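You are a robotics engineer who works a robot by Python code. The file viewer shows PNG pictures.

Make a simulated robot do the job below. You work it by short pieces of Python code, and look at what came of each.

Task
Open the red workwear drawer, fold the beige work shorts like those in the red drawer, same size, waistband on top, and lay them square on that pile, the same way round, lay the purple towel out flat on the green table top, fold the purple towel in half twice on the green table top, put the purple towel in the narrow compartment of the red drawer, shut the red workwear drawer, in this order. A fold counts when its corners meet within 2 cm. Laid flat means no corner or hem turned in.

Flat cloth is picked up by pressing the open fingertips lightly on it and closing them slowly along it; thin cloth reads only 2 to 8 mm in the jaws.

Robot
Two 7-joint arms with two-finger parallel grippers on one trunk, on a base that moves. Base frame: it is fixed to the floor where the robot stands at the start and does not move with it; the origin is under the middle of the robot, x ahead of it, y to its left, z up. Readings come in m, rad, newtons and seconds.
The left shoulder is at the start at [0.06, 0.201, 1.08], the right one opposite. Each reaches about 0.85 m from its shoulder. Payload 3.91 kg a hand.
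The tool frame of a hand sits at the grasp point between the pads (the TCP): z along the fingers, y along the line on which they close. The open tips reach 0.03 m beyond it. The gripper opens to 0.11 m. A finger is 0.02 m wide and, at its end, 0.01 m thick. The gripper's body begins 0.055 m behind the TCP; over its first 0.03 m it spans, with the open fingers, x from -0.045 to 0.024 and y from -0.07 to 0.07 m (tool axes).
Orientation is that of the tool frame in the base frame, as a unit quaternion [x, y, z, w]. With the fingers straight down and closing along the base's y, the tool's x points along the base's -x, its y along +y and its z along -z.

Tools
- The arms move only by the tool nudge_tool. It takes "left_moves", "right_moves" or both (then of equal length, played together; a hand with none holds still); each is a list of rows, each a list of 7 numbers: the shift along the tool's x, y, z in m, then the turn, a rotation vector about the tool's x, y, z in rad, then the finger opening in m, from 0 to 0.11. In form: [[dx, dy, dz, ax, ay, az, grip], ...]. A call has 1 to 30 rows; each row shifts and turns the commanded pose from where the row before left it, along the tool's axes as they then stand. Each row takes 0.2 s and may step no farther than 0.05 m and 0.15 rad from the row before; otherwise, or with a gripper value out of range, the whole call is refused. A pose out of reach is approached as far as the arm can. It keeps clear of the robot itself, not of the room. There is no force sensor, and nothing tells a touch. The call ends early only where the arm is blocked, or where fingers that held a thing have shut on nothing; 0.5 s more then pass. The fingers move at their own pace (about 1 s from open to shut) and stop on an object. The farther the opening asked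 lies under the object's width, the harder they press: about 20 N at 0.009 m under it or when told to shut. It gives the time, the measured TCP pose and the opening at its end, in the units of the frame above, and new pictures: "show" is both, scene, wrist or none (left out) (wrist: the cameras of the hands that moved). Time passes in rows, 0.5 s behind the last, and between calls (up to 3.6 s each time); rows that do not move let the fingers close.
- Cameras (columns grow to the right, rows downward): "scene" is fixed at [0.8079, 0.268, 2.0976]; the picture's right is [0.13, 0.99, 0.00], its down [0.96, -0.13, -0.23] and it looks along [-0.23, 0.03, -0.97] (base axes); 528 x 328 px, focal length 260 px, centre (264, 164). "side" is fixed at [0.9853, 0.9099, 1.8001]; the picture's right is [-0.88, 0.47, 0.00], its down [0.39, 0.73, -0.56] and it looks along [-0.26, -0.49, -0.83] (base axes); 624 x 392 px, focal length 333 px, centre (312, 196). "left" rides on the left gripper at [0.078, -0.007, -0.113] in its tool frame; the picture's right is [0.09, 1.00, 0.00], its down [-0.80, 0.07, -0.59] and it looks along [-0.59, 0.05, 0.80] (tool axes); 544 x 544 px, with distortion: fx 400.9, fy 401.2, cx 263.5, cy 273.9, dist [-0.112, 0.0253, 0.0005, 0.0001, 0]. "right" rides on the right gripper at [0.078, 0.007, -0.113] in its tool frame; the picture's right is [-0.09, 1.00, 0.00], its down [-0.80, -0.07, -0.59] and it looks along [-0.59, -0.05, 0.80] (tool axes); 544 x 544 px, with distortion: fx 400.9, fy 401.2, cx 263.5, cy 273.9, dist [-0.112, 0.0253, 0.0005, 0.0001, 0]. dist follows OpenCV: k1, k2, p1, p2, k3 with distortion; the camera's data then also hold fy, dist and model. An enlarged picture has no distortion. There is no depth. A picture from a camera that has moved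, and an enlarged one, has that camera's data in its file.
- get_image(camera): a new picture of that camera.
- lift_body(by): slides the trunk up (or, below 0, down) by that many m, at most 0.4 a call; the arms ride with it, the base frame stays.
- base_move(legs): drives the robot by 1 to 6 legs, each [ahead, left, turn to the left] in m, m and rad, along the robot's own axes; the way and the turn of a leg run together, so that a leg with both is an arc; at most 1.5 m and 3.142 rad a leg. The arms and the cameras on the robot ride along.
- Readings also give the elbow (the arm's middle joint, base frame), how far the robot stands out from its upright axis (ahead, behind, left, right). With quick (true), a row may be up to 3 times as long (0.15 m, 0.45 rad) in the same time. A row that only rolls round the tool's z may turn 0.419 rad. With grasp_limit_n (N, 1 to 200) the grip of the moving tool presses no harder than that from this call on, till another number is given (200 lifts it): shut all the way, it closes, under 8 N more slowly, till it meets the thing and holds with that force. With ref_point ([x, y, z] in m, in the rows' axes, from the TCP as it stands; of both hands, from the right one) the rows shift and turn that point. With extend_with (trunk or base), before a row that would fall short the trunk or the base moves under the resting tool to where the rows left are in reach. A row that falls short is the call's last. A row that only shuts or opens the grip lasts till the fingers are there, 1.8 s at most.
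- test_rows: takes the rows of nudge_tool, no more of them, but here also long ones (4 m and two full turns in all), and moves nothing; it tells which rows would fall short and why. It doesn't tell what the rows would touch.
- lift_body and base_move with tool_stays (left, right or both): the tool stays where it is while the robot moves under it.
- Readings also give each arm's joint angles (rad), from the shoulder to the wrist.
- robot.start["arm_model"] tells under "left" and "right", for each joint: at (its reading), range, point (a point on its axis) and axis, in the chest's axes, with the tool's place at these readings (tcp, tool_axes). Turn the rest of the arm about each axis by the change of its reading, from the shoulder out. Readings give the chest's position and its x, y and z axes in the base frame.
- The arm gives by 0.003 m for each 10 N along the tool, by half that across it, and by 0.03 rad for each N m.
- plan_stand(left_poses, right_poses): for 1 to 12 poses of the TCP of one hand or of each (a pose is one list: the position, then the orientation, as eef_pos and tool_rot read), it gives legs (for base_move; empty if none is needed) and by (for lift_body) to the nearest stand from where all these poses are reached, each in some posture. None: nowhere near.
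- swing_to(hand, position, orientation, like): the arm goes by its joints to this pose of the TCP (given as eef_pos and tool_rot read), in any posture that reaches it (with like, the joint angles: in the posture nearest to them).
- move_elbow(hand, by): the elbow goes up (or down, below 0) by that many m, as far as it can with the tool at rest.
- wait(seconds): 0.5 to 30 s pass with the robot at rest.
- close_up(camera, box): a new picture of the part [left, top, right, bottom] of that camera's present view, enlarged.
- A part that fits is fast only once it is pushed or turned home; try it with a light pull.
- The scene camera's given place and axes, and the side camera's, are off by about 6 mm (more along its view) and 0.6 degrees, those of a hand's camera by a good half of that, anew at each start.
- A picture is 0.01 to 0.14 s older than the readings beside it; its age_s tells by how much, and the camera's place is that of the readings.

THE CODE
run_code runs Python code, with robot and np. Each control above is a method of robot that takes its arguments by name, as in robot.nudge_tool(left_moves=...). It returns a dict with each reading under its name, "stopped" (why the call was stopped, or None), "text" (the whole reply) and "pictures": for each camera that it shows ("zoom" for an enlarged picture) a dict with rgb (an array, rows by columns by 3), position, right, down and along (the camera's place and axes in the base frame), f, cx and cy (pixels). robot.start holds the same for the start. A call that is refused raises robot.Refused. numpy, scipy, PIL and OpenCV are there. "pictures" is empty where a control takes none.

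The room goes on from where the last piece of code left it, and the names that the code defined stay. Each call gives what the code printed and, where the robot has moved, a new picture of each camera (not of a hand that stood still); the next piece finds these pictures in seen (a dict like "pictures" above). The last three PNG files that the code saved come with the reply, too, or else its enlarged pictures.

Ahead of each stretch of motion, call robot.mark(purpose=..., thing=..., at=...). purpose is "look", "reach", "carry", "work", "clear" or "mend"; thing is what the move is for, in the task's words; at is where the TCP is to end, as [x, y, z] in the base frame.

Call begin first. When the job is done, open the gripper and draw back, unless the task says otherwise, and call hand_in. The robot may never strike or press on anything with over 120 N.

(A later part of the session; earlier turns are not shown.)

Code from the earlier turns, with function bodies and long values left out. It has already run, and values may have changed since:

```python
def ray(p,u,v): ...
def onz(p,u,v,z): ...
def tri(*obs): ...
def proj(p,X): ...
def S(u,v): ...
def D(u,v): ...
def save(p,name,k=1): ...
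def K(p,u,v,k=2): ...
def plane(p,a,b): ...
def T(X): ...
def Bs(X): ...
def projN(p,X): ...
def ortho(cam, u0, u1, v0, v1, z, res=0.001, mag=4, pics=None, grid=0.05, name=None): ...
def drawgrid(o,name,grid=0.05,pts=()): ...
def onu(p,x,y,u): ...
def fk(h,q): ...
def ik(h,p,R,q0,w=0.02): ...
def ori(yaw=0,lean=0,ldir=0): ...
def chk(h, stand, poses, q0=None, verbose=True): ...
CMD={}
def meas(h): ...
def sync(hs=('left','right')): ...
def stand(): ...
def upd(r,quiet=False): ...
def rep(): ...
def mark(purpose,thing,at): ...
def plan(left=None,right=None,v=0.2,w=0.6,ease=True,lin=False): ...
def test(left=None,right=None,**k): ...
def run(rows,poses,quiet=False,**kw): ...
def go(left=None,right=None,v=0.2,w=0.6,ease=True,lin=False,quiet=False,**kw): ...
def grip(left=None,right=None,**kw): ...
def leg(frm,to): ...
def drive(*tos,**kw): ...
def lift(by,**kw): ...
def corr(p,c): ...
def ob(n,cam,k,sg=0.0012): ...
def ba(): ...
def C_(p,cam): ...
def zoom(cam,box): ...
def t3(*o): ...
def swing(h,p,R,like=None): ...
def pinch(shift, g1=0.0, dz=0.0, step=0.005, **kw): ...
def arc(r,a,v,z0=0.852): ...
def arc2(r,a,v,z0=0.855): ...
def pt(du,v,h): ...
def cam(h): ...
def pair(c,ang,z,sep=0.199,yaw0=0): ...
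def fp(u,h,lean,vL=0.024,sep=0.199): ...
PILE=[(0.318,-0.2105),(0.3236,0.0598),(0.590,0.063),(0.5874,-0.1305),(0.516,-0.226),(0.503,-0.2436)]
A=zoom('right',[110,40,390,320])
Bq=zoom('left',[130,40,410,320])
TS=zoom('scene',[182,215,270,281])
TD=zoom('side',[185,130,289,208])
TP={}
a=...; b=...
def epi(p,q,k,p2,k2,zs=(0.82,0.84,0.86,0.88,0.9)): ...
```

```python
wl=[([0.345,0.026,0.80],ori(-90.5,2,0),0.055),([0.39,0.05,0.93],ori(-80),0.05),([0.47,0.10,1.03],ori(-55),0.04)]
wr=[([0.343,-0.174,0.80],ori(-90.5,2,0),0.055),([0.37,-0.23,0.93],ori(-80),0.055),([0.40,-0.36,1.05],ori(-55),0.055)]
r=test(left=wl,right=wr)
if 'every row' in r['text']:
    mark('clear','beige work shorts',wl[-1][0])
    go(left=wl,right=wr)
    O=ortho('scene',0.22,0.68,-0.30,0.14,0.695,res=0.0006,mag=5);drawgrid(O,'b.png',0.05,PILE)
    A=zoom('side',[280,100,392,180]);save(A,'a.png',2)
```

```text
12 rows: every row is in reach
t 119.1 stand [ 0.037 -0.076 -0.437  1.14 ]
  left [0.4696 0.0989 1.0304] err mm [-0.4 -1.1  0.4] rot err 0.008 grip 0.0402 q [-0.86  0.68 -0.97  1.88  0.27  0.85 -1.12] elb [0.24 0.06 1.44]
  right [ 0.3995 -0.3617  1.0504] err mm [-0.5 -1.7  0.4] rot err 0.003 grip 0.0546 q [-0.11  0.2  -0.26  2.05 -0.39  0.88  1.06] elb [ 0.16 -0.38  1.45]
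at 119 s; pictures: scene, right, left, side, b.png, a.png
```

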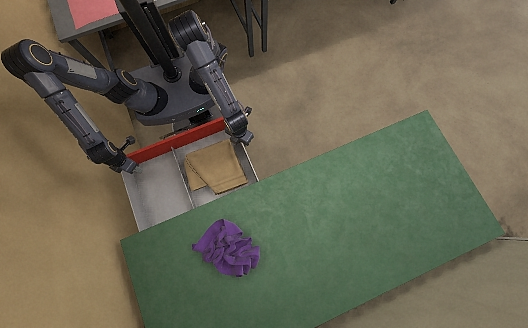

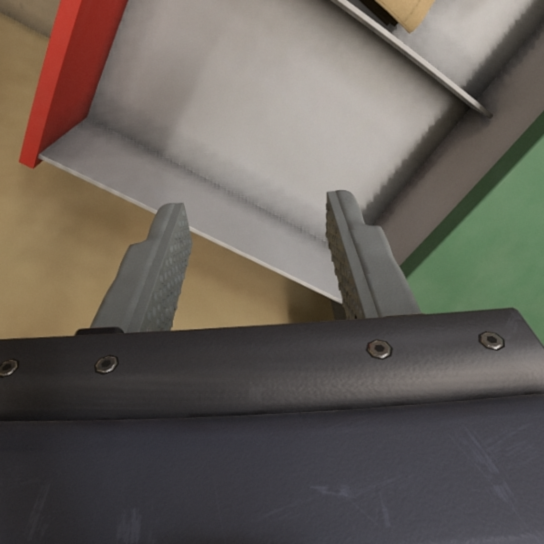

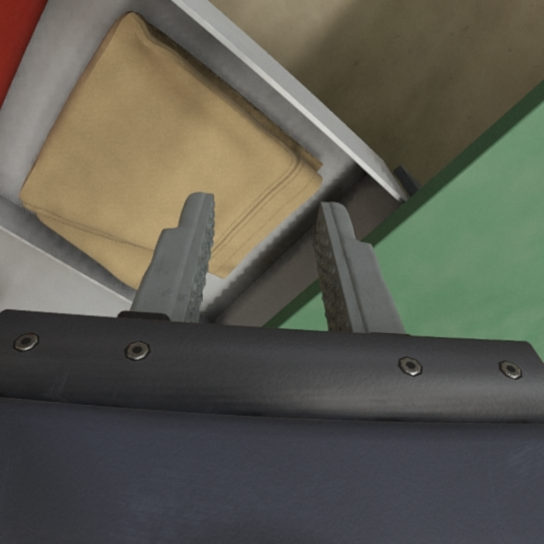

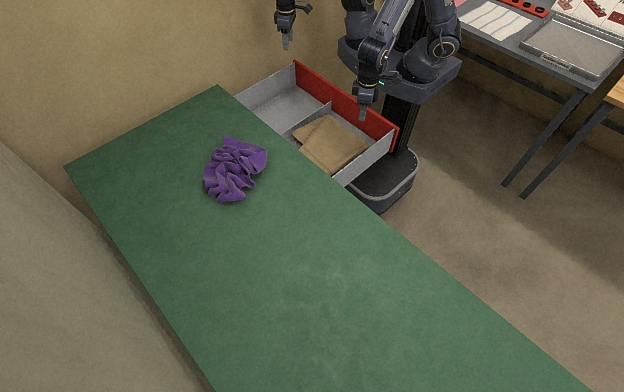

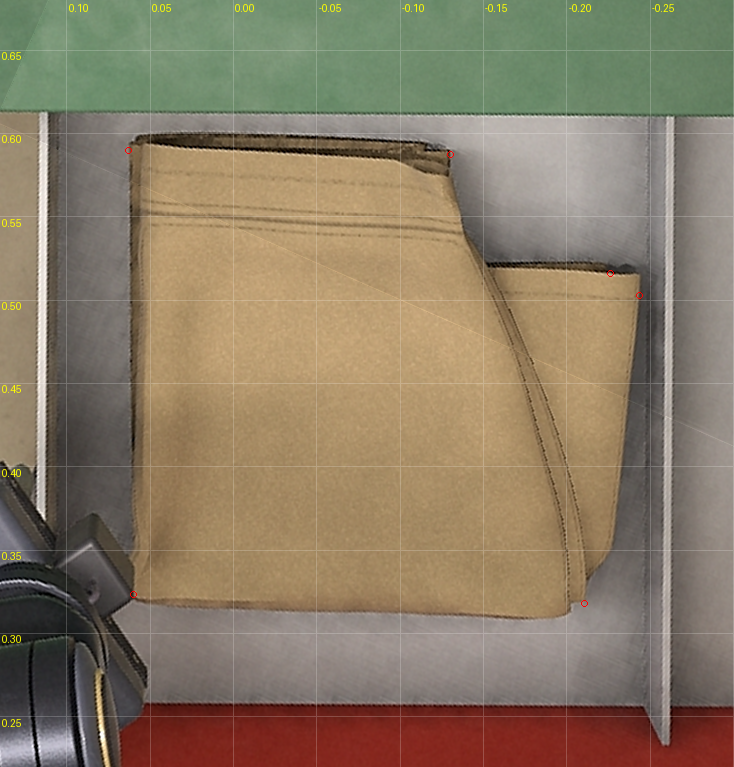

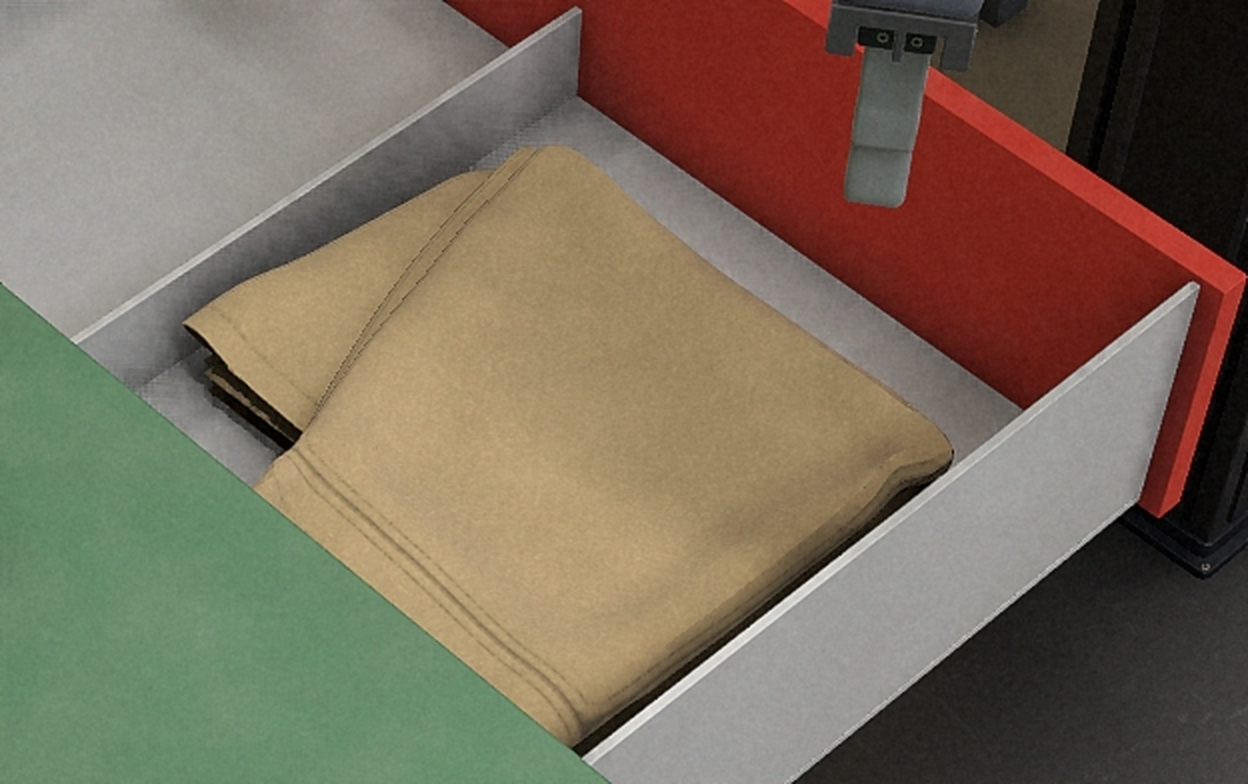

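```python
mark('reach','purple towel',[0.86,-0.115,0.93])
drive((0.13,0.30,-15),(0.56,0.25,-45))
RA_=ori(-90,32,180)
print(RA_[:,2],RA_[:,1])
test(left=[(np.array([0.83,-0.114,0.852])-RA_[:,2]*0.09,RA_,0.04)])
```

```text
t 124.1 stand [  0.559   0.257 -44.67    1.14 ]
  left [0.9897 0.0766 1.0301] err mm [0. 0. 0.] rot err 0.000 grip 0.0402 q [-0.86  0.68 -0.97  1.88  0.27  0.85 -1.11] elb [0.8  0.21 1.44]
  right [ 0.6182 -0.2041  1.0504] err mm [0. 0. 0.] rot err 0.000 grip 0.0546 q [-0.11  0.2  -0.26  2.05 -0.39  0.88  1.06] elb [ 0.43 -0.05  1.45]
[-0.5299  0.     -0.848 ] [ 0.848   0.     -0.5299]
9 rows: every row is in reach
at 124 s; pictures: scene, right, left, side
```

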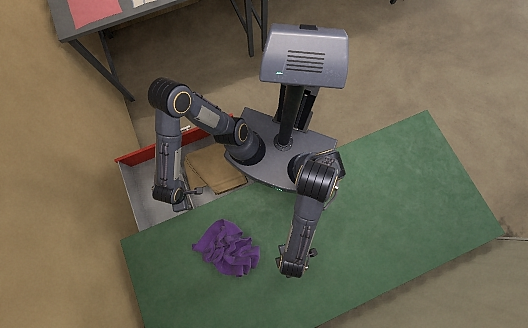

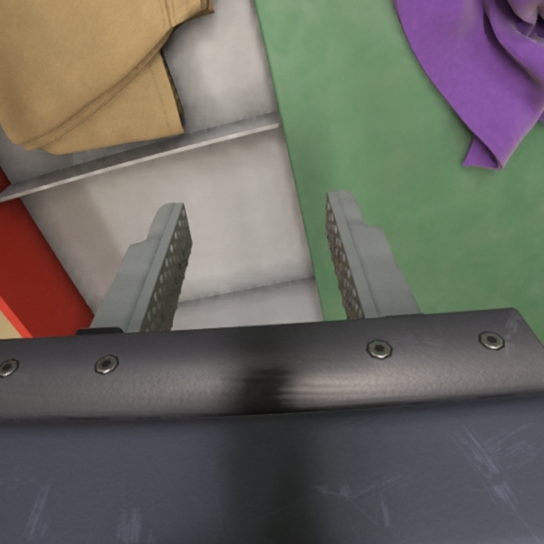

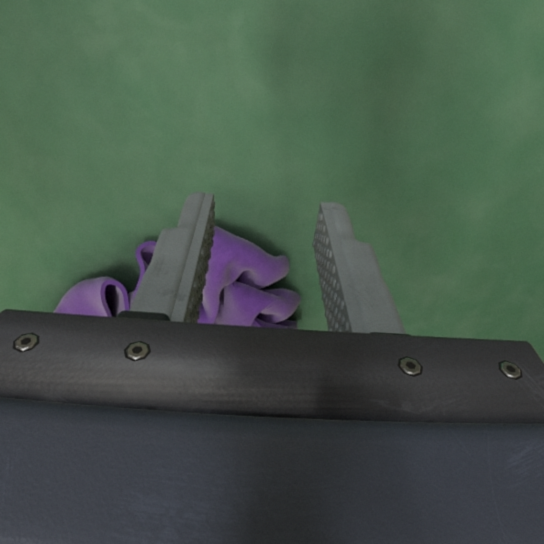

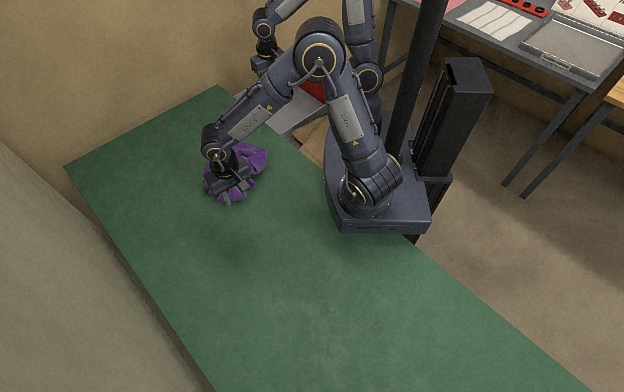

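```python
RA_=ori(-90,42,180);EA=np.array([0.8195,-0.115,0.864])
def tcpA(depth,g,gap=0.004): return EA+RA_[:,2]*(depth-0.03)+RA_[:,1]*(gap-g/2)
pre=tcpA(-0.03,0.036);print(pre)
wp=[(pre-RA_[:,2]*0.04+[0,0.01,0.01],RA_,0.036),(pre,RA_,0.036)]
r=test(left=wp)
if 'every row' in r['text']:
    mark('reach','purple towel',pre)
    go(left=wp,v=[0.2,0.1])
    A=zoom('left',[120,20,420,320]);save(A,'a.png',2)
```

```text
[ 0.8492 -0.115   0.918 ]
10 rows: every row is in reach
t 127.3 stand [  0.559   0.257 -44.67    1.141]
  left [ 0.8495 -0.1146  0.9181] err mm [0.3 0.4 0.1] rot err 0.004 grip 0.0372 q [-0.5   1.27 -0.46  1.22  0.78  1.31 -0.9 ] elb [0.86 0.08 1.29]
  right [ 0.6175 -0.204   1.0504] err mm [-0.7  0.1  0. ] rot err 0.000 grip 0.0546 q [-0.11  0.2  -0.26  2.06 -0.39  0.88  1.06] elb [ 0.43 -0.05  1.45]
at 127 s; pictures: scene, left, side, a.png
```

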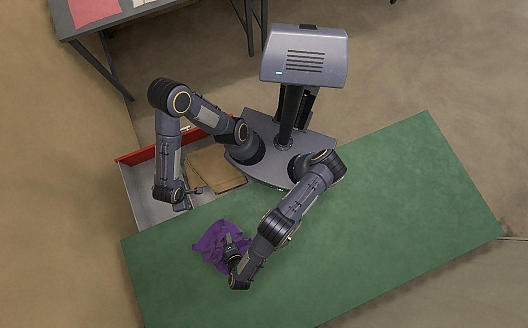

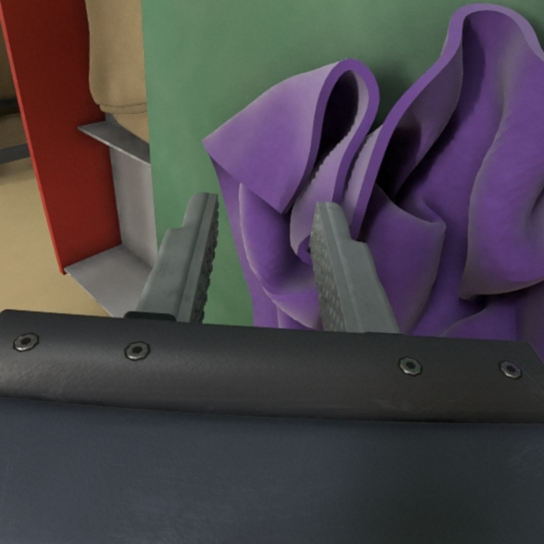

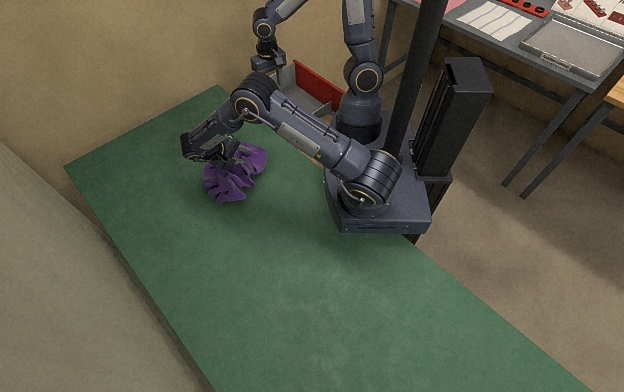

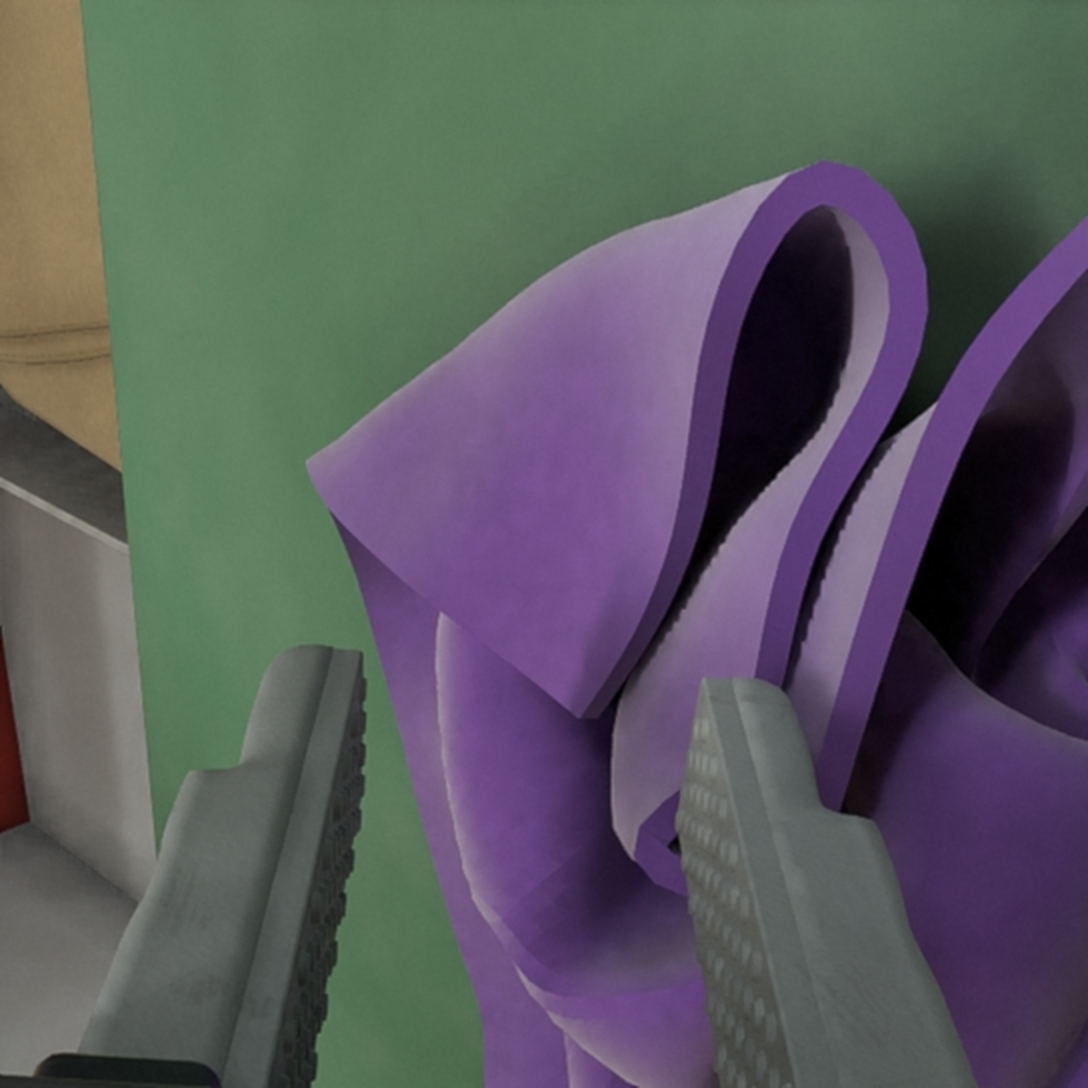

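```python
LA1=A
def tool(h,x): p,R=meas(h);return R.T@(np.array(x)-p)
x,e=t3(K(LA1,582,717),K(TS,806,309,3),K(TD,917,340,2.5));print('A',x,e,tool('left',x))
x,e=t3(K(LA1,640,862),K(TS,822,425,3),K(TD,800,350,2.5));print('S2',x,e,tool('left',x))
for q in[(860,305),(900,295),(870,385),(920,365),(880,432),(930,410),(790,385),(765,345)]:
    print(q,[(z,tuple(int(t) for t in proj(LA1,onz(*K(TS,*q,3),z))*2)) for z in(0.85,0.86,0.87,0.88,0.89)])
for d in(0,0.01,0.02,0.03,0.04,0.055):
    p,R=meas('left');print(d,[tuple(int(t) for t in proj(LA1,Bs(p+R@[sx,0.0186,0.03+d]))*2) for sx in(0.01,-0.01)],p+R@[0,0.0186,0.03+d])
```

```text
A [ 0.8156 -0.128   0.8669] [0.0004, 0.0005, 0.0003] [-0.0133  0.0091  0.0608]
S2 [ 0.848  -0.1306  0.8893] [0.0051, 0.0032, 0.0029] [-0.016   0.0182  0.0224]
(860, 305) [(0.85, (698, 614)), (0.86, (658, 625)), (0.87, (616, 637)), (0.88, (569, 650)), (0.89, (519, 664))]
(900, 295) [(0.85, (726, 534)), (0.86, (685, 543)), (0.87, (641, 553)), (0.88, (594, 564)), (0.89, (542, 575))]
(870, 385) [(0.85, (829, 714)), (0.86, (791, 728)), (0.87, (751, 744)), (0.88, (707, 761)), (0.89, (659, 780))]
(920, 365) [(0.85, (861, 603)), (0.86, (822, 615)), (0.87, (781, 628)), (0.88, (735, 642)), (0.89, (685, 657))]
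(880, 432) [(0.85, (916, 770)), (0.86, (880, 787)), (0.87, (841, 805)), (0.88, (799, 824)), (0.89, (753, 846))]
(930, 410) [(0.85, (951, 656)), (0.86, (914, 670)), (0.87, (874, 685)), (0.88, (830, 702)), (0.89, (782, 720))]
(790, 385) [(0.85, (739, 823)), (0.86, (703, 839)), (0.87, (664, 857)), (0.88, (621, 876)), (0.89, (576, 896))]
(765, 345) [(0.85, (662, 800)), (0.86, (625, 815)), (0.87, (585, 831)), (0.88, (543, 848)), (0.89, (496, 867))]
0 [(698, 672), (672, 819)] [ 0.8432 -0.1147  0.8834]
0.01 [(690, 635), (665, 777)] [ 0.8365 -0.1147  0.8759]
0.02 [(682, 601), (658, 740)] [ 0.8299 -0.1147  0.8685]
0.03 [(675, 570), (653, 705)] [ 0.8232 -0.1147  0.8611]
0.04 [(668, 542), (647, 673)] [ 0.8165 -0.1148  0.8536]
0.055 [(659, 504), (640, 630)] [ 0.8064 -0.1148  0.8425]
at 127 s; pictures: none, as the robot has not moved
```

```python
p0,R0=CMD['left']
wp=[(p0+R0@[0.001,-0.009,0.004],),(p0+R0@[0.002,-0.009,0.015],),(p0+R0@[0.003,0.001,0.024],),(p0+R0@[0.003,0.001,0.054],)]
mark('reach','purple towel',wp[-1][0])
go(left=wp,v=0.035)
A=zoom('left',[120,60,380,320]);save(A,'a.png',2)
```

```text
t 130.1 stand [  0.559   0.257 -44.67    1.14 ]
  left [ 0.8137 -0.1115  0.8778] err mm [-0.2  0.5  0.6] rot err 0.001 grip 0.0372 q [-0.53  1.34 -0.43  1.28  0.83  1.2  -0.94] elb [0.85 0.07 1.27]
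  right [ 0.6175 -0.204   1.0504] err mm [-0.7  0.1  0. ] rot err 0.000 grip 0.0546 q [-0.11  0.19 -0.26  2.06 -0.39  0.88  1.06] elb [ 0.43 -0.05  1.45]
at 130 s; pictures: scene, left, side, a.png
```

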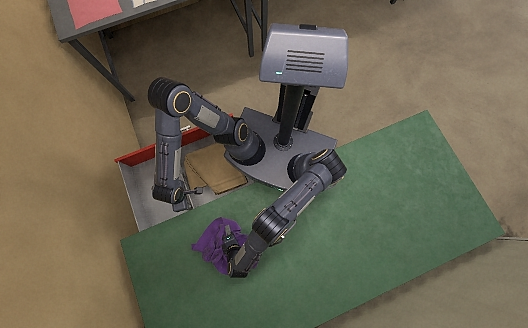

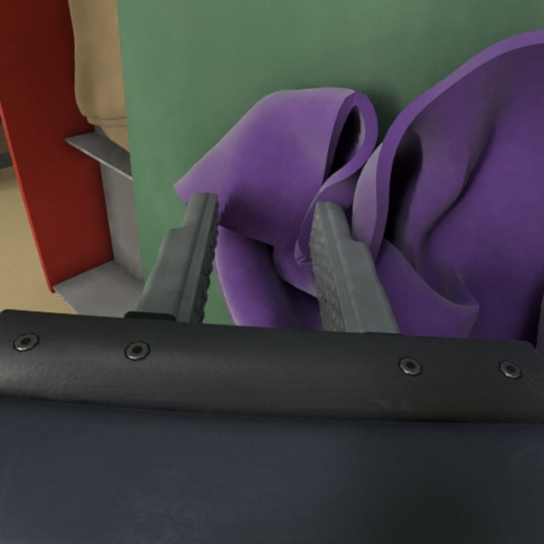

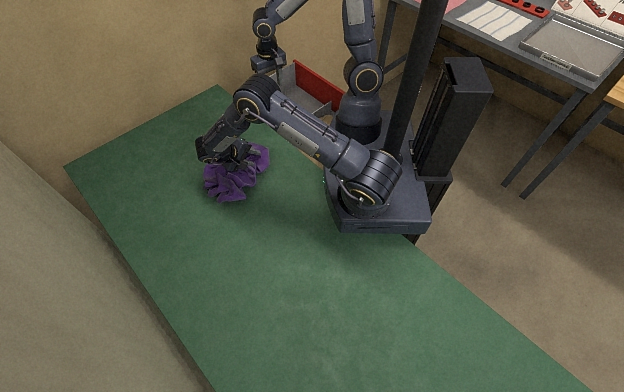

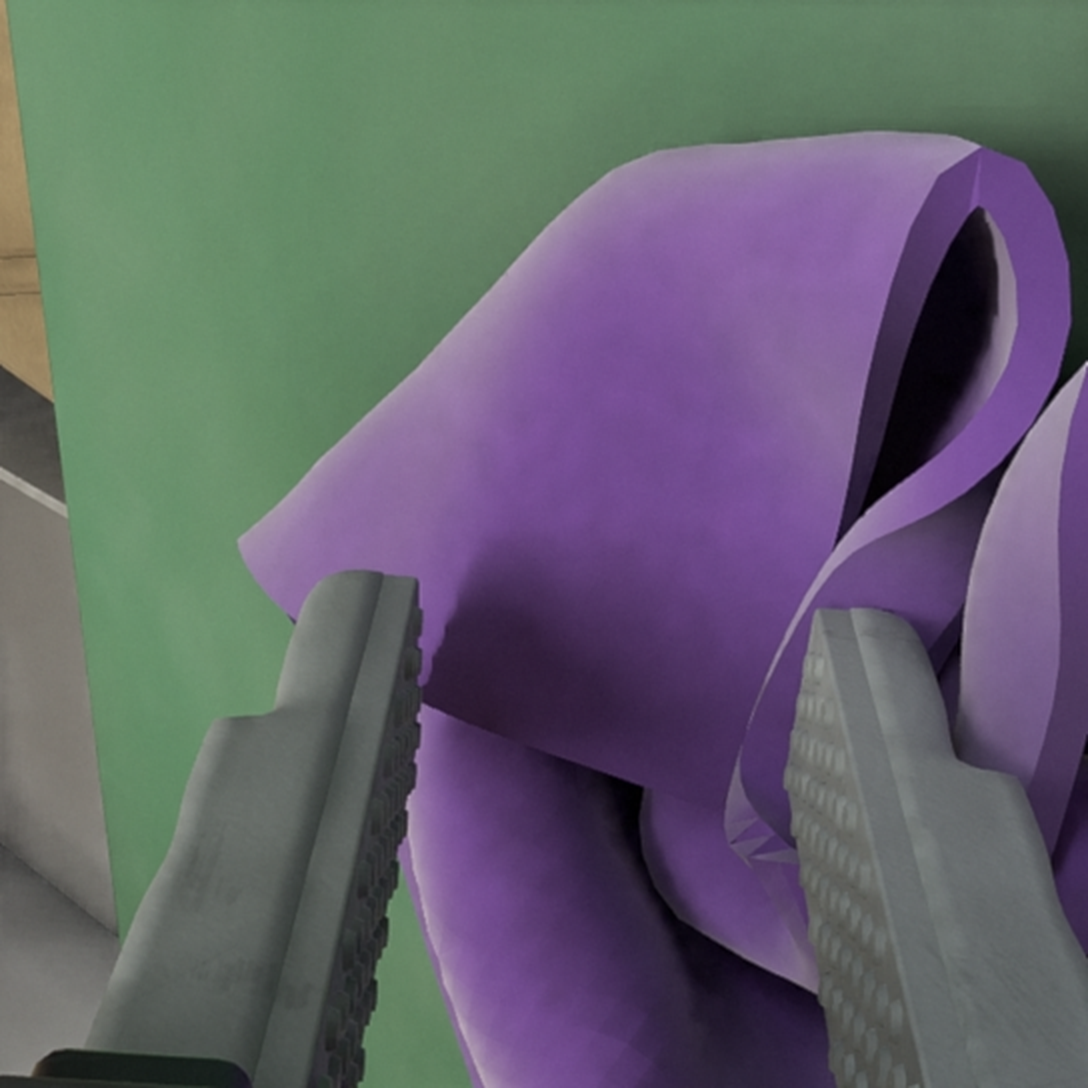

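```python
wp=[(p0+R0@[0.003,0.001,0.024],),(p0+R0@[0.003,-0.006,0.002],)]
mark('mend','purple towel',wp[-1][0])
go(left=wp,v=0.05)
A=zoom('left',[120,20,420,320]);save(A,'a.png',2)
```

```text
t 132.2 stand [  0.559   0.257 -44.67    1.14 ]
  left [ 0.844  -0.111   0.9205] err mm [0.5 1.  0. ] rot err 0.001 grip 0.0372 q [-0.51  1.25 -0.46  1.25  0.78  1.3  -0.9 ] elb [0.86 0.08 1.29]
  right [ 0.6175 -0.204   1.0504] err mm [-0.7  0.1  0. ] rot err 0.000 grip 0.0546 q [-0.11  0.19 -0.26  2.06 -0.39  0.88  1.06] elb [ 0.43 -0.05  1.45]
at 132 s; pictures: scene, left, side, a.png
```

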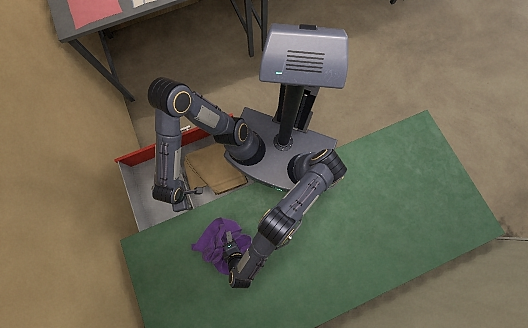

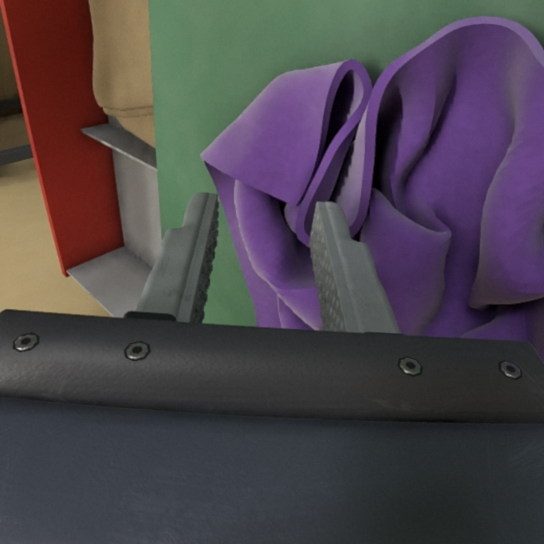

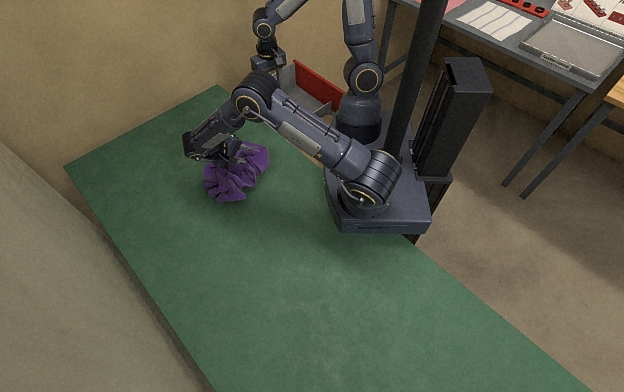

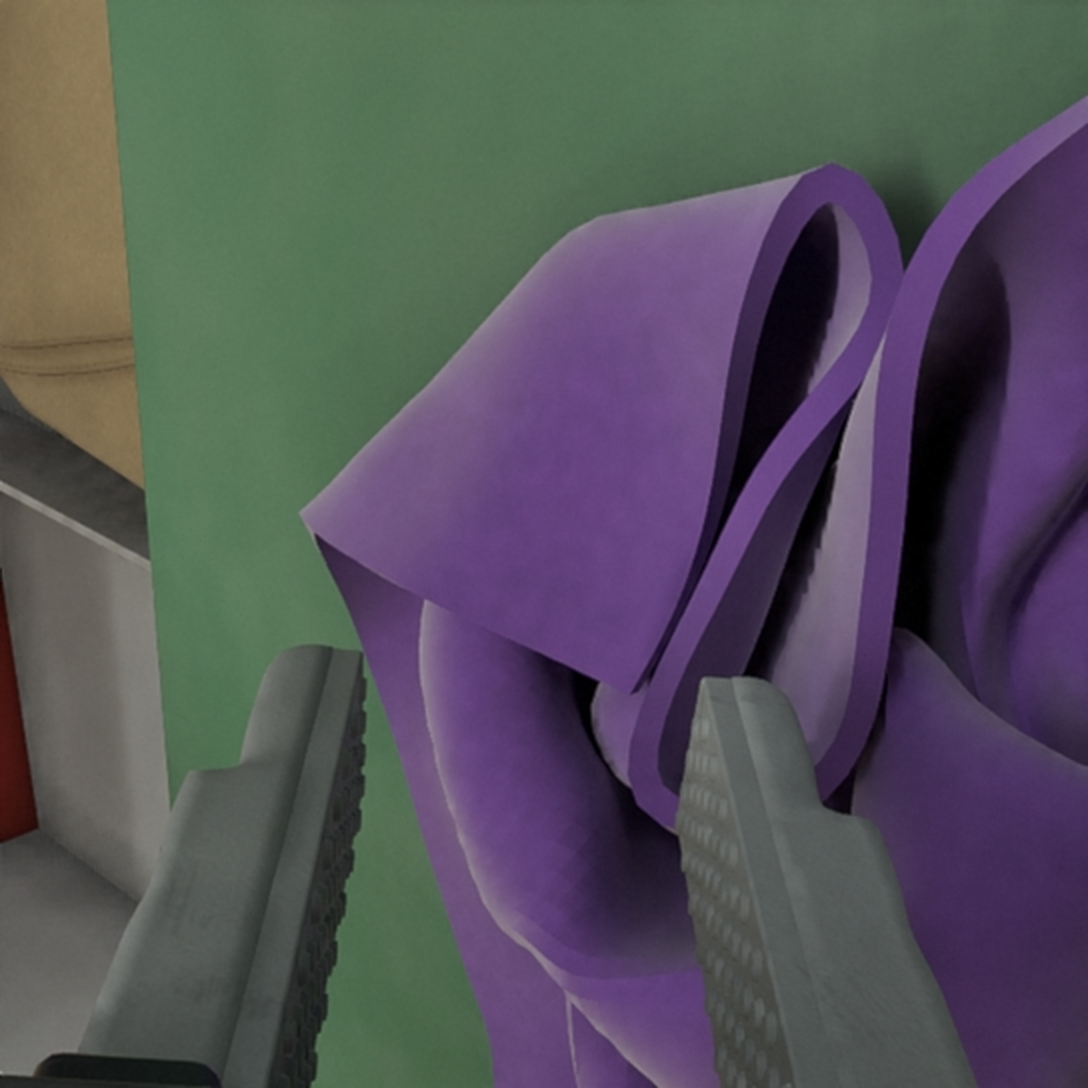

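```python
LA2=A
TS2=zoom('scene',[182,212,270,267]);TD2=zoom('side',[190,125,294,190]);save(TS2,'a.png',3);save(TD2,'b.png',2.5)
RZ=zoom('right',[364,0,544,180]);save(RZ,'c.png',2)
```

```text
at 132 s; pictures: a.png, b.png, c.png
```

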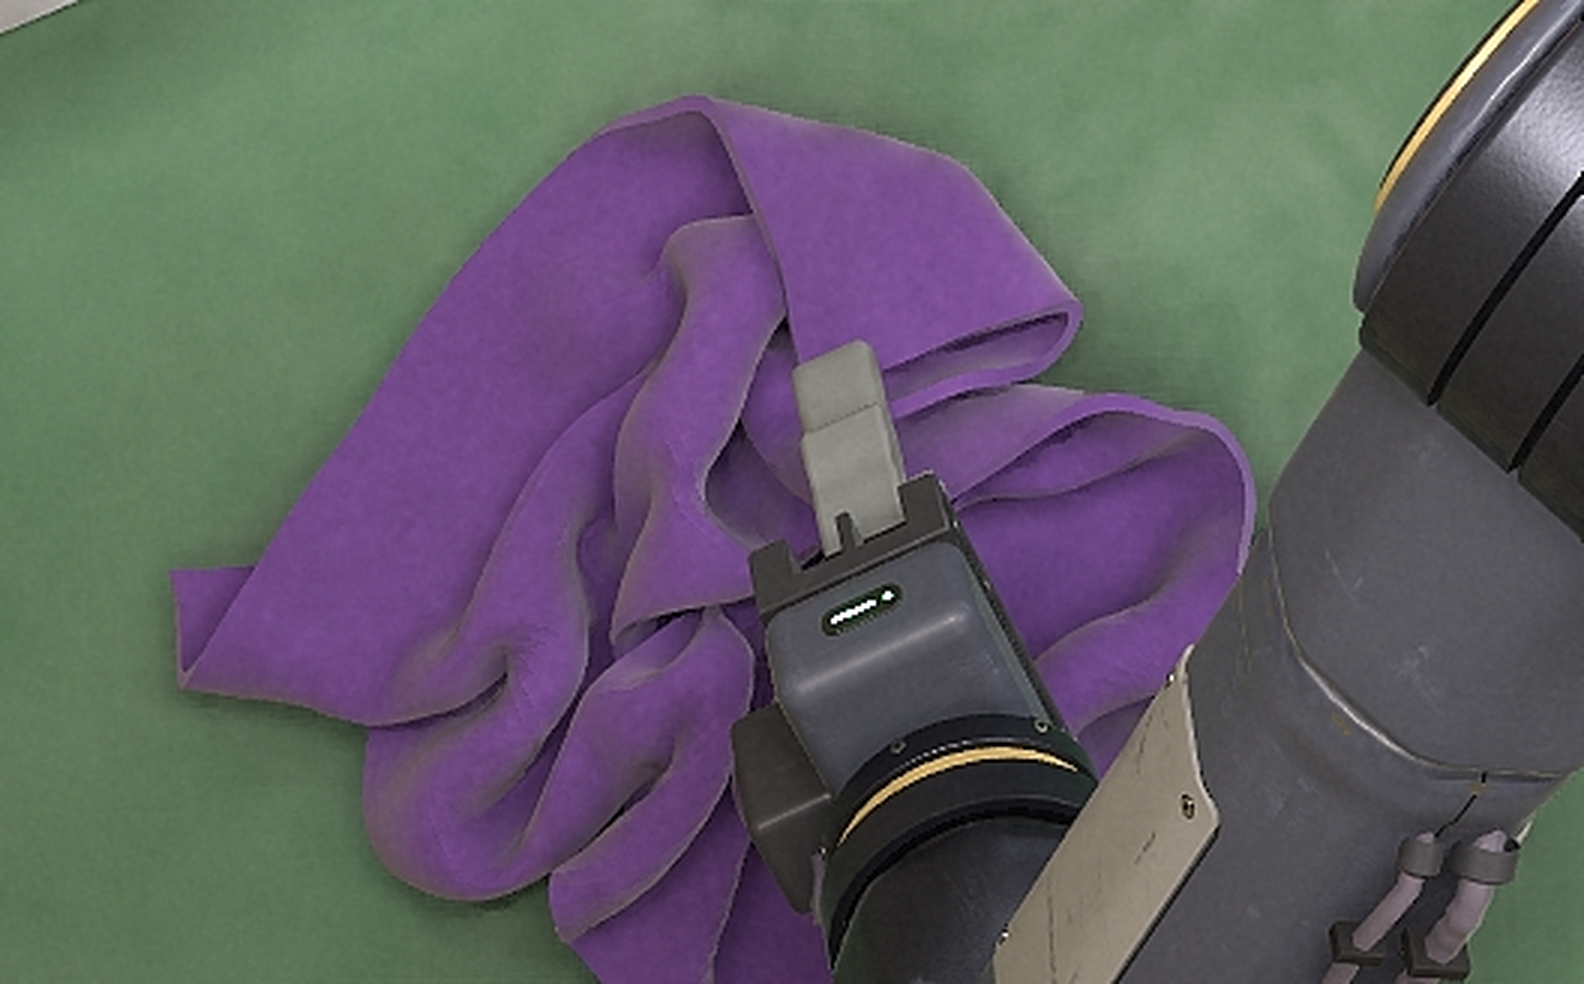

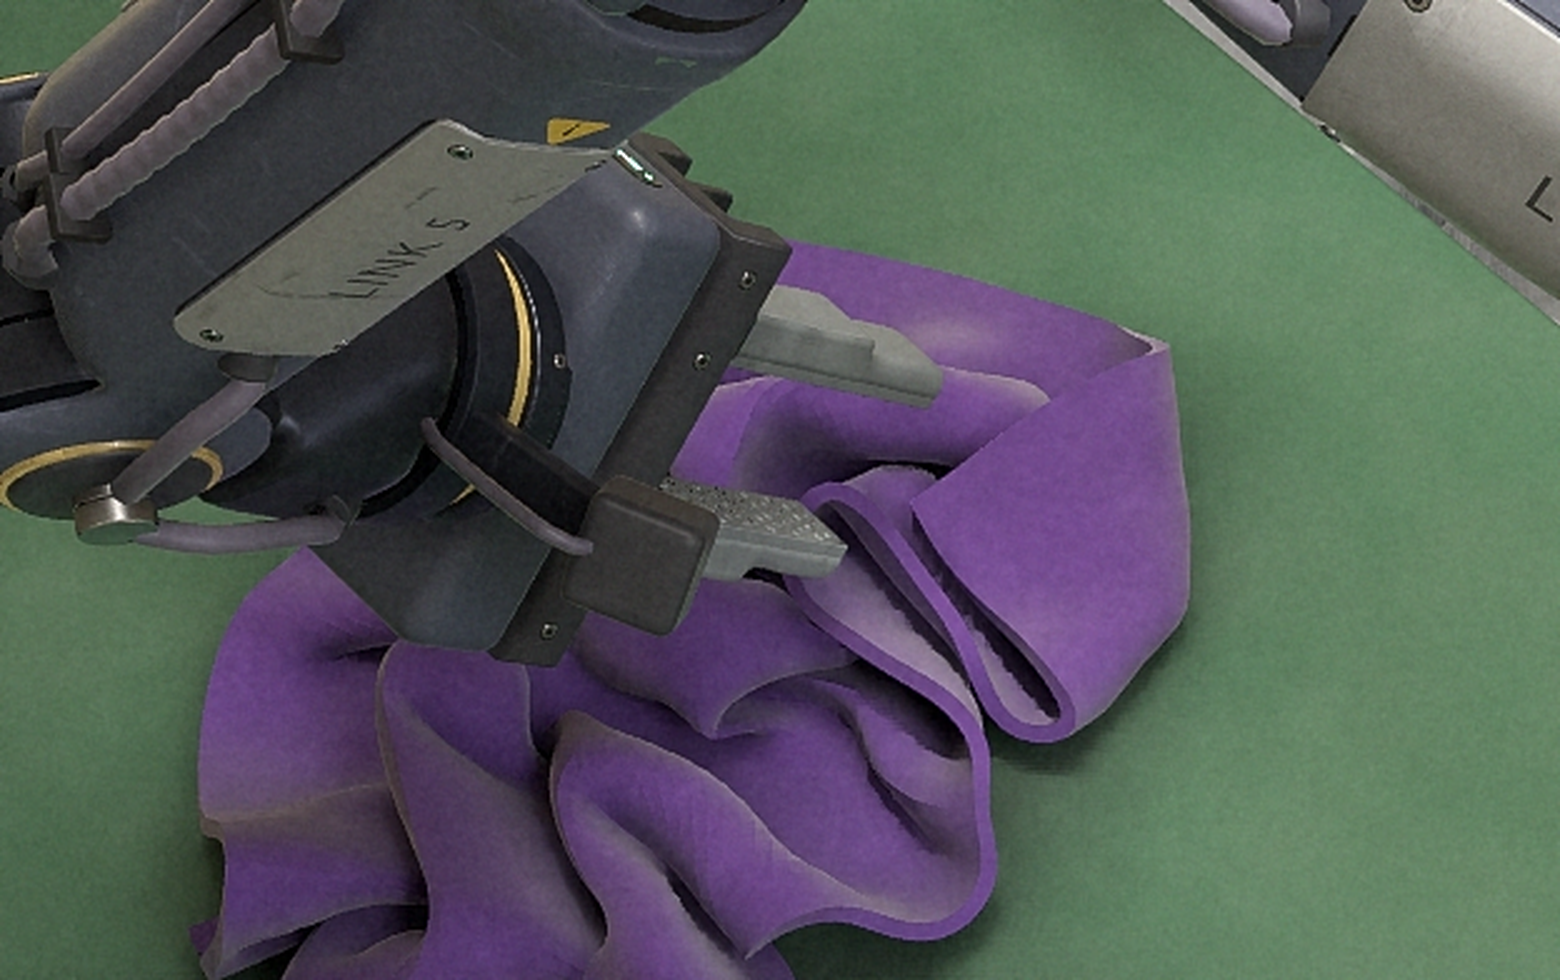

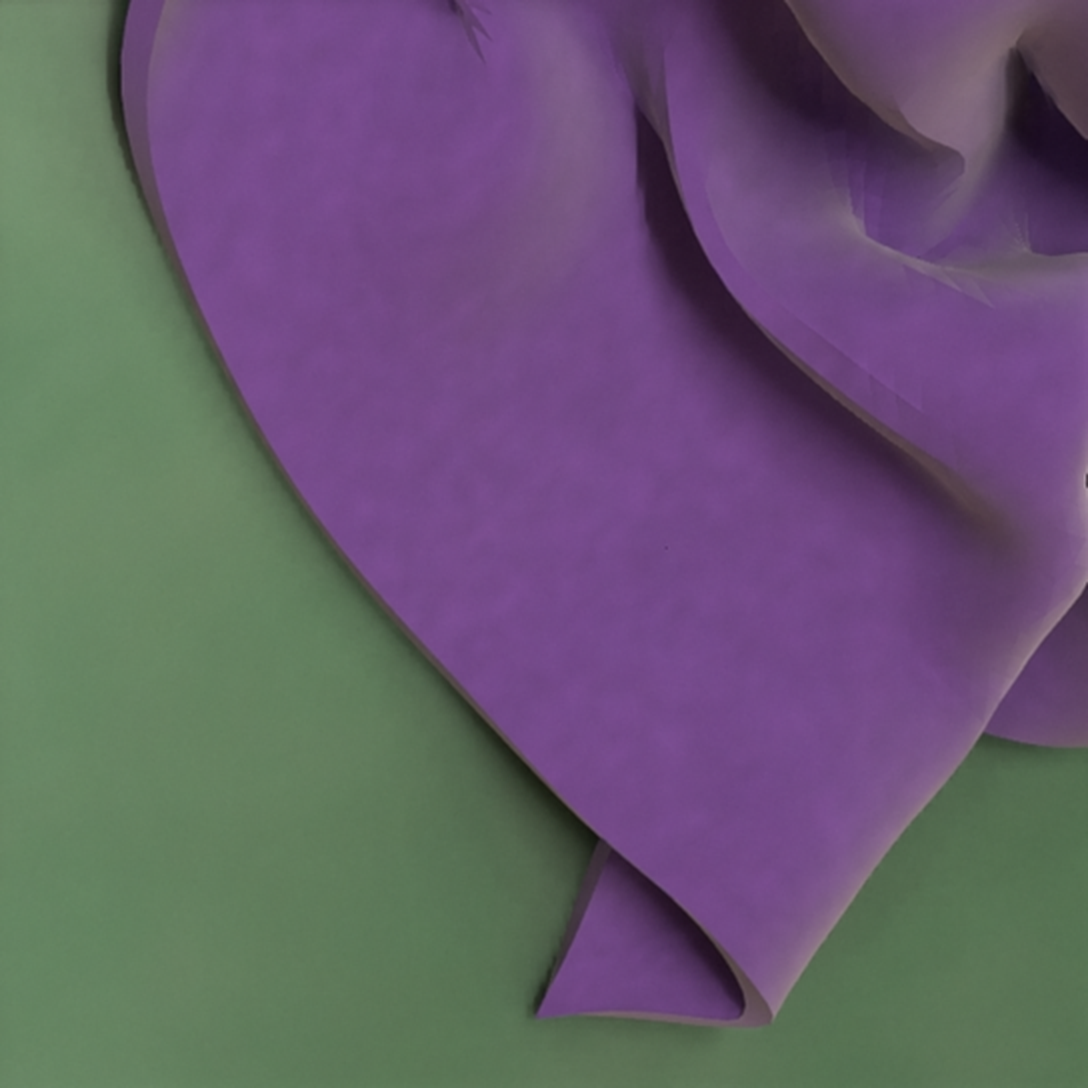

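```python
print('A',*t3(K(LA2,632,692),K(TD2,912,502,2.5)))
print('P1',*t3(K(LA2,303,513),K(TD2,1165,345,2.5),K(TS2,708,98,3)))
def curve3(p1,pts1,k1,p2,pts2,k2):
    # match points of curve 1 to polyline 2 by epipolar crossing
    P2=np.array(pts2,float);t=np.linspace(0,len(P2)-1,200);D2=np.stack([np.interp(t,np.arange(len(P2)),P2[:,j]) for j in(0,1)],1)
    for q in pts1:
        res=[t3(K(p1,*q,k1),K(p2,*d,k2)) for d in D2];i=np.argmin([r[1][0] for r in res]);print('  ',q,*res[i])
print('flap edge2');curve3(LA2,[(670,620),(700,540),(718,450),(732,360)],2,TD2,[(912,502),(945,560),(990,615),(1035,665),(1068,705)],2.5)
print('pleat2 top');curve3(LA2,[(648,790),(650,720),(690,625),(730,540),(775,455),(840,385)],2,TD2,[(812,497),(835,490),(870,515),(915,565),(955,625),(975,680),(1010,728)],2.5)
print('edge1');curve3(TS2,[(795,350),(783,285),(752,210),(730,150)],3,LA2,[(632,692),(530,648),(425,598),(350,555),(315,533)],2)
```

```text
A [ 0.8049 -0.1283  0.8507] [0.0001, 0.0001]
P1 [ 0.7276 -0.1239  0.8511] [0.0004, 0.0005, 0.0002]
flap edge2
   (670, 620) [ 0.8077 -0.1162  0.8477] [0.0, 0.0]
   (700, 540) [ 0.8102 -0.1031  0.8472] [0.0, 0.0]
   (718, 450) [ 0.8134 -0.0886  0.8513] [0.0, 0.0]
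   (732, 360) [ 0.8164 -0.0756  0.8563] [0.0, 0.0]
pleat2 top
   (648, 790) [ 0.8383 -0.1135  0.8928] [0.0004, 0.0004]
   (650, 720) [ 0.8255 -0.1159  0.8757] [0.0, 0.0]
   (690, 625) [ 0.8218 -0.1072  0.8642] [0.0, 0.0]
   (730, 540) [ 0.8222 -0.0965  0.859 ] [0.0001, 0.0001]
   (775, 455) [ 0.8236 -0.0859  0.854 ] [0.0001, 0.0001]
   (840, 385) [ 0.8264 -0.0777  0.8459] [0.0, 0.0]
edge1
   (795, 350) [ 0.7968 -0.1264  0.8545] [0.0, 0.0]
   (783, 285) [ 0.7807 -0.1222  0.8619] [0.0, 0.0]
   (752, 210) [ 0.7598 -0.1228  0.8597] [0.0, 0.0]
   (730, 150) [ 0.7431 -0.1227  0.8577] [0.0, 0.0]
at 132 s; pictures: none, as the robot has not moved
```

```python
def byF(u,v,z,g,R=RA_): return (np.array([u,v,z])-R[:,2]*0.03-R[:,1]*g/2,R,g)
wp=[byF(0.832,-0.113,0.898,0.038),byF(0.811,-0.116,0.888,0.04),byF(0.799,-0.116,0.866,0.04),byF(0.820,-0.116,0.847,0.04)]
mark('reach','purple towel',wp[-1][0])
go(left=wp,v=0.04)
A=zoom('left',[120,60,380,320]);save(A,'a.png',2)
TD3=zoom('side',[190,125,294,190]);save(TD3,'b.png',2)
```

```text
t 135.5 stand [  0.559   0.257 -44.67    1.14 ]
  left [ 0.825  -0.1152  0.8837] err mm [-0.2  0.8  1. ] rot err 0.001 grip 0.0402 q [-0.51  1.33 -0.43  1.24  0.8   1.23 -0.92] elb [0.86 0.07 1.27]
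  right [ 0.6174 -0.204   1.0504] err mm [-0.8  0.1  0. ] rot err 0.000 grip 0.0546 q [-0.11  0.2  -0.26  2.06 -0.39  0.88  1.06] elb [ 0.43 -0.05  1.45]
at 135 s; pictures: scene, left, side, a.png, b.png
```

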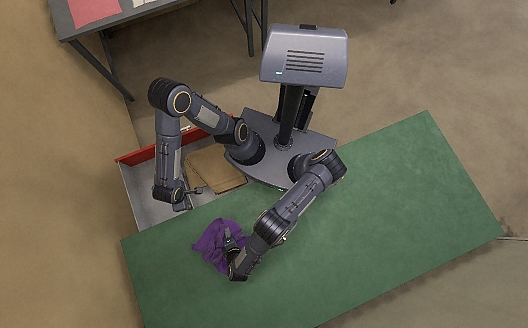

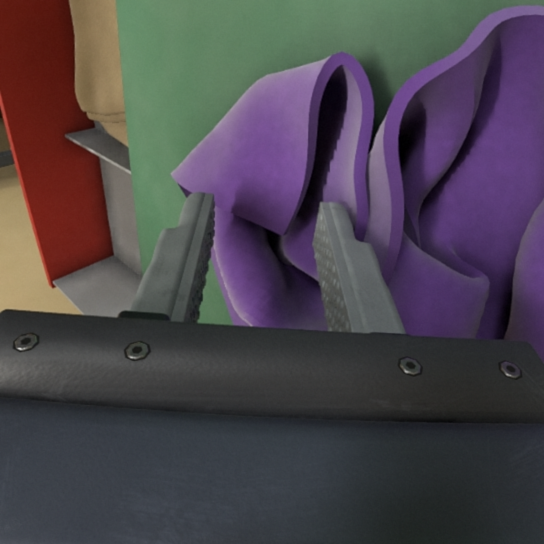

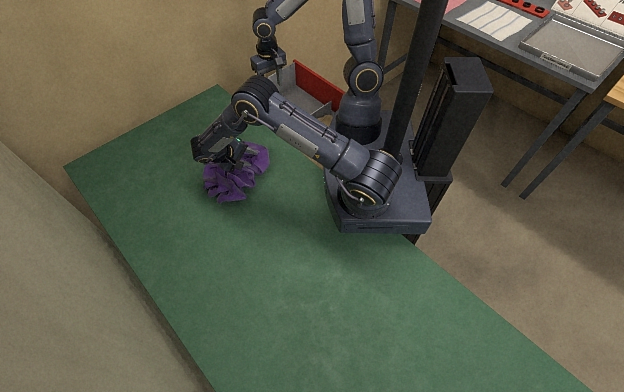

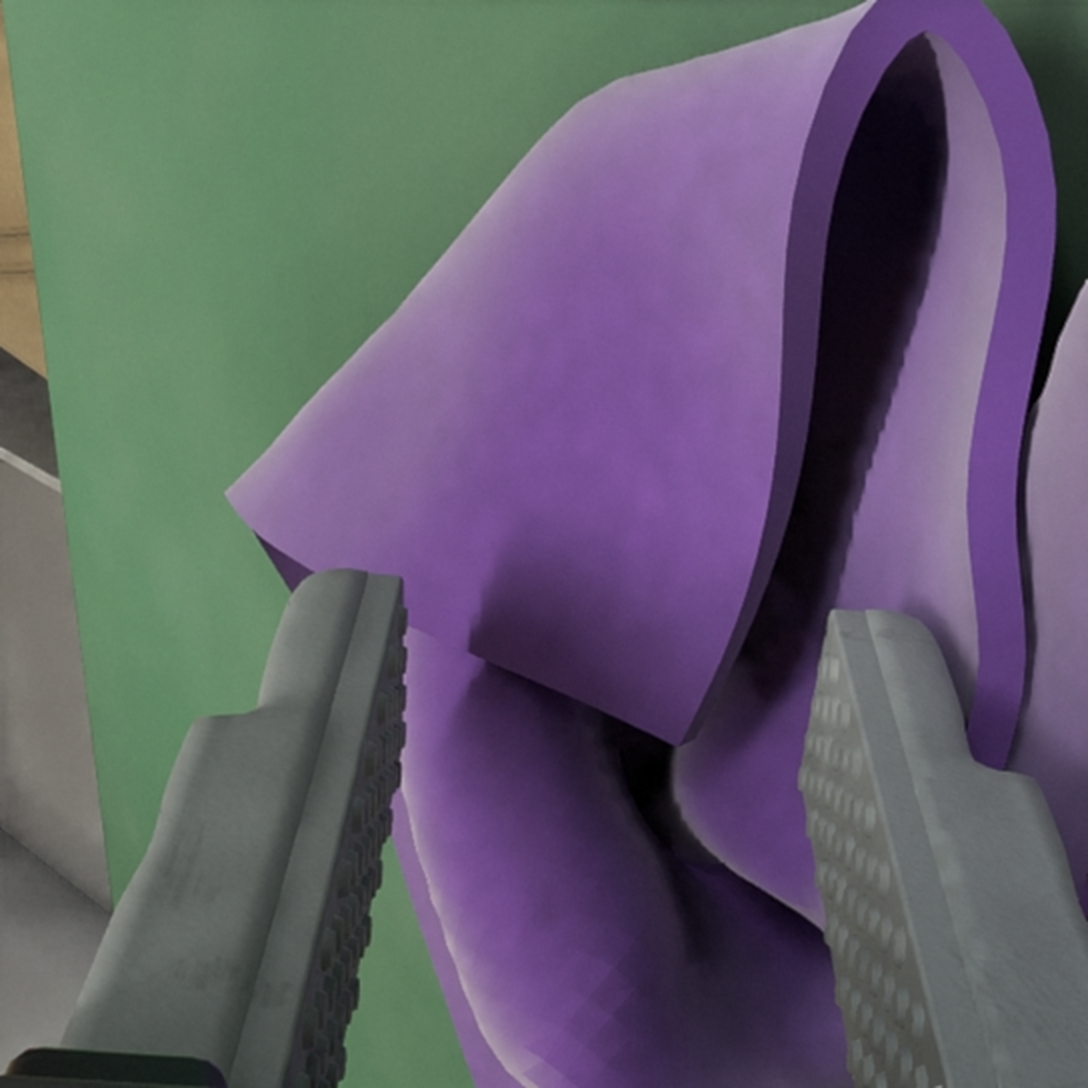

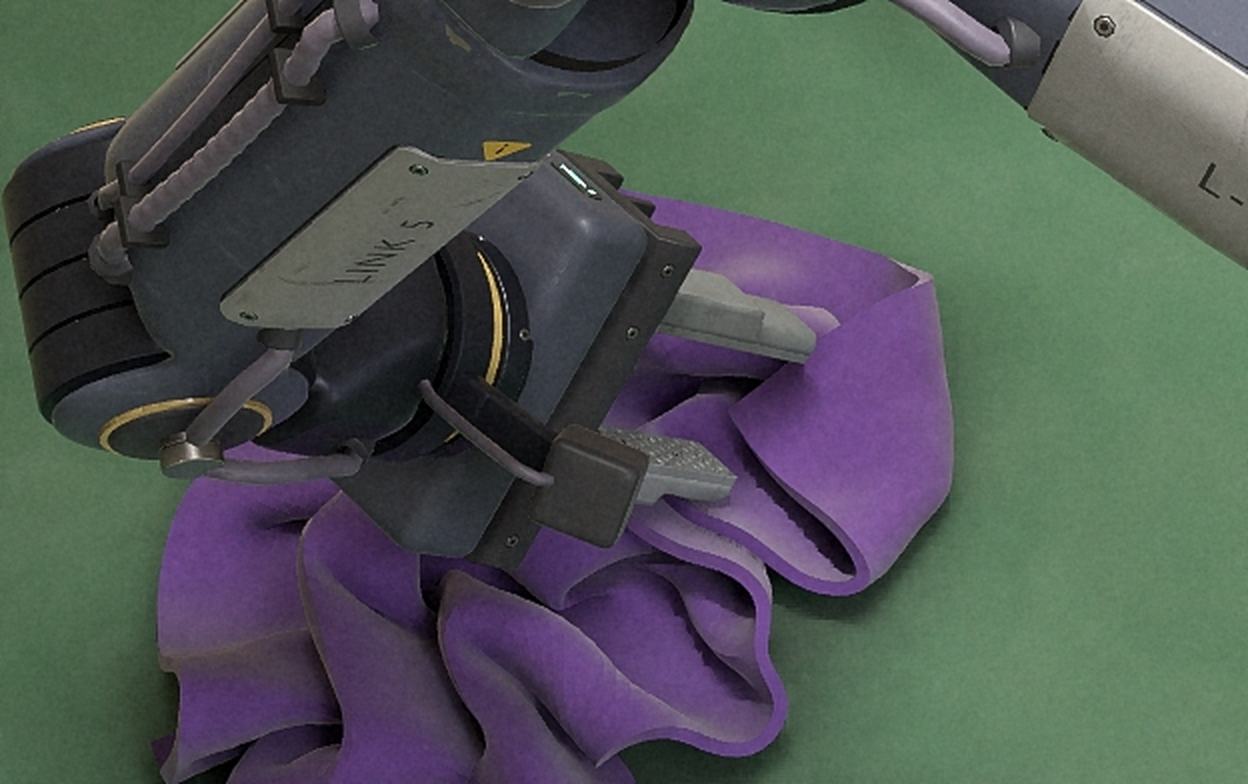

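```python
xA,e=t3(K(A,682,745),K(TD3,729,407));print(xA,e)
curve3(A,[(730,630),(765,520)],2,TD3,[(729,407),(750,450),(790,495),(830,530),(862,565)],2)
u,z=xA[0],xA[2]
wp=[byF(u+0.003,-0.115,z-0.012,0.042),byF(u-0.014,-0.115,z-0.015,0.042)]
print([np.round(w[0],4) for w in wp])
mark('reach','purple towel',wp[-1][0])
go(left=wp,v=0.025)
A=zoom('left',[120,60,380,320]);save(A,'a.png',2)
```

```text
[ 0.8064 -0.1266  0.8504] [0.0, 0.0]
   (730, 630) [ 0.8127 -0.109   0.8536] [0.0, 0.0]
   (765, 520) [ 0.8141 -0.0972  0.8524] [0.0, 0.0]
[array([ 0.8139, -0.115 ,  0.8748]), array([ 0.7969, -0.115 ,  0.8718])]
t 138.0 stand [  0.559   0.257 -44.67    1.14 ]
  left [ 0.7965 -0.1145  0.8733] err mm [-0.4  0.5  1.5] rot err 0.003 grip 0.0414 q [-0.56  1.35 -0.42  1.29  0.85  1.18 -0.93] elb [0.84 0.06 1.27]
  right [ 0.6173 -0.2039  1.0504] err mm [-0.9  0.1  0. ] rot err 0.000 grip 0.0546 q [-0.11  0.19 -0.26  2.06 -0.39  0.89  1.06] elb [ 0.43 -0.05  1.45]
at 138 s; pictures: scene, left, side, a.png
```

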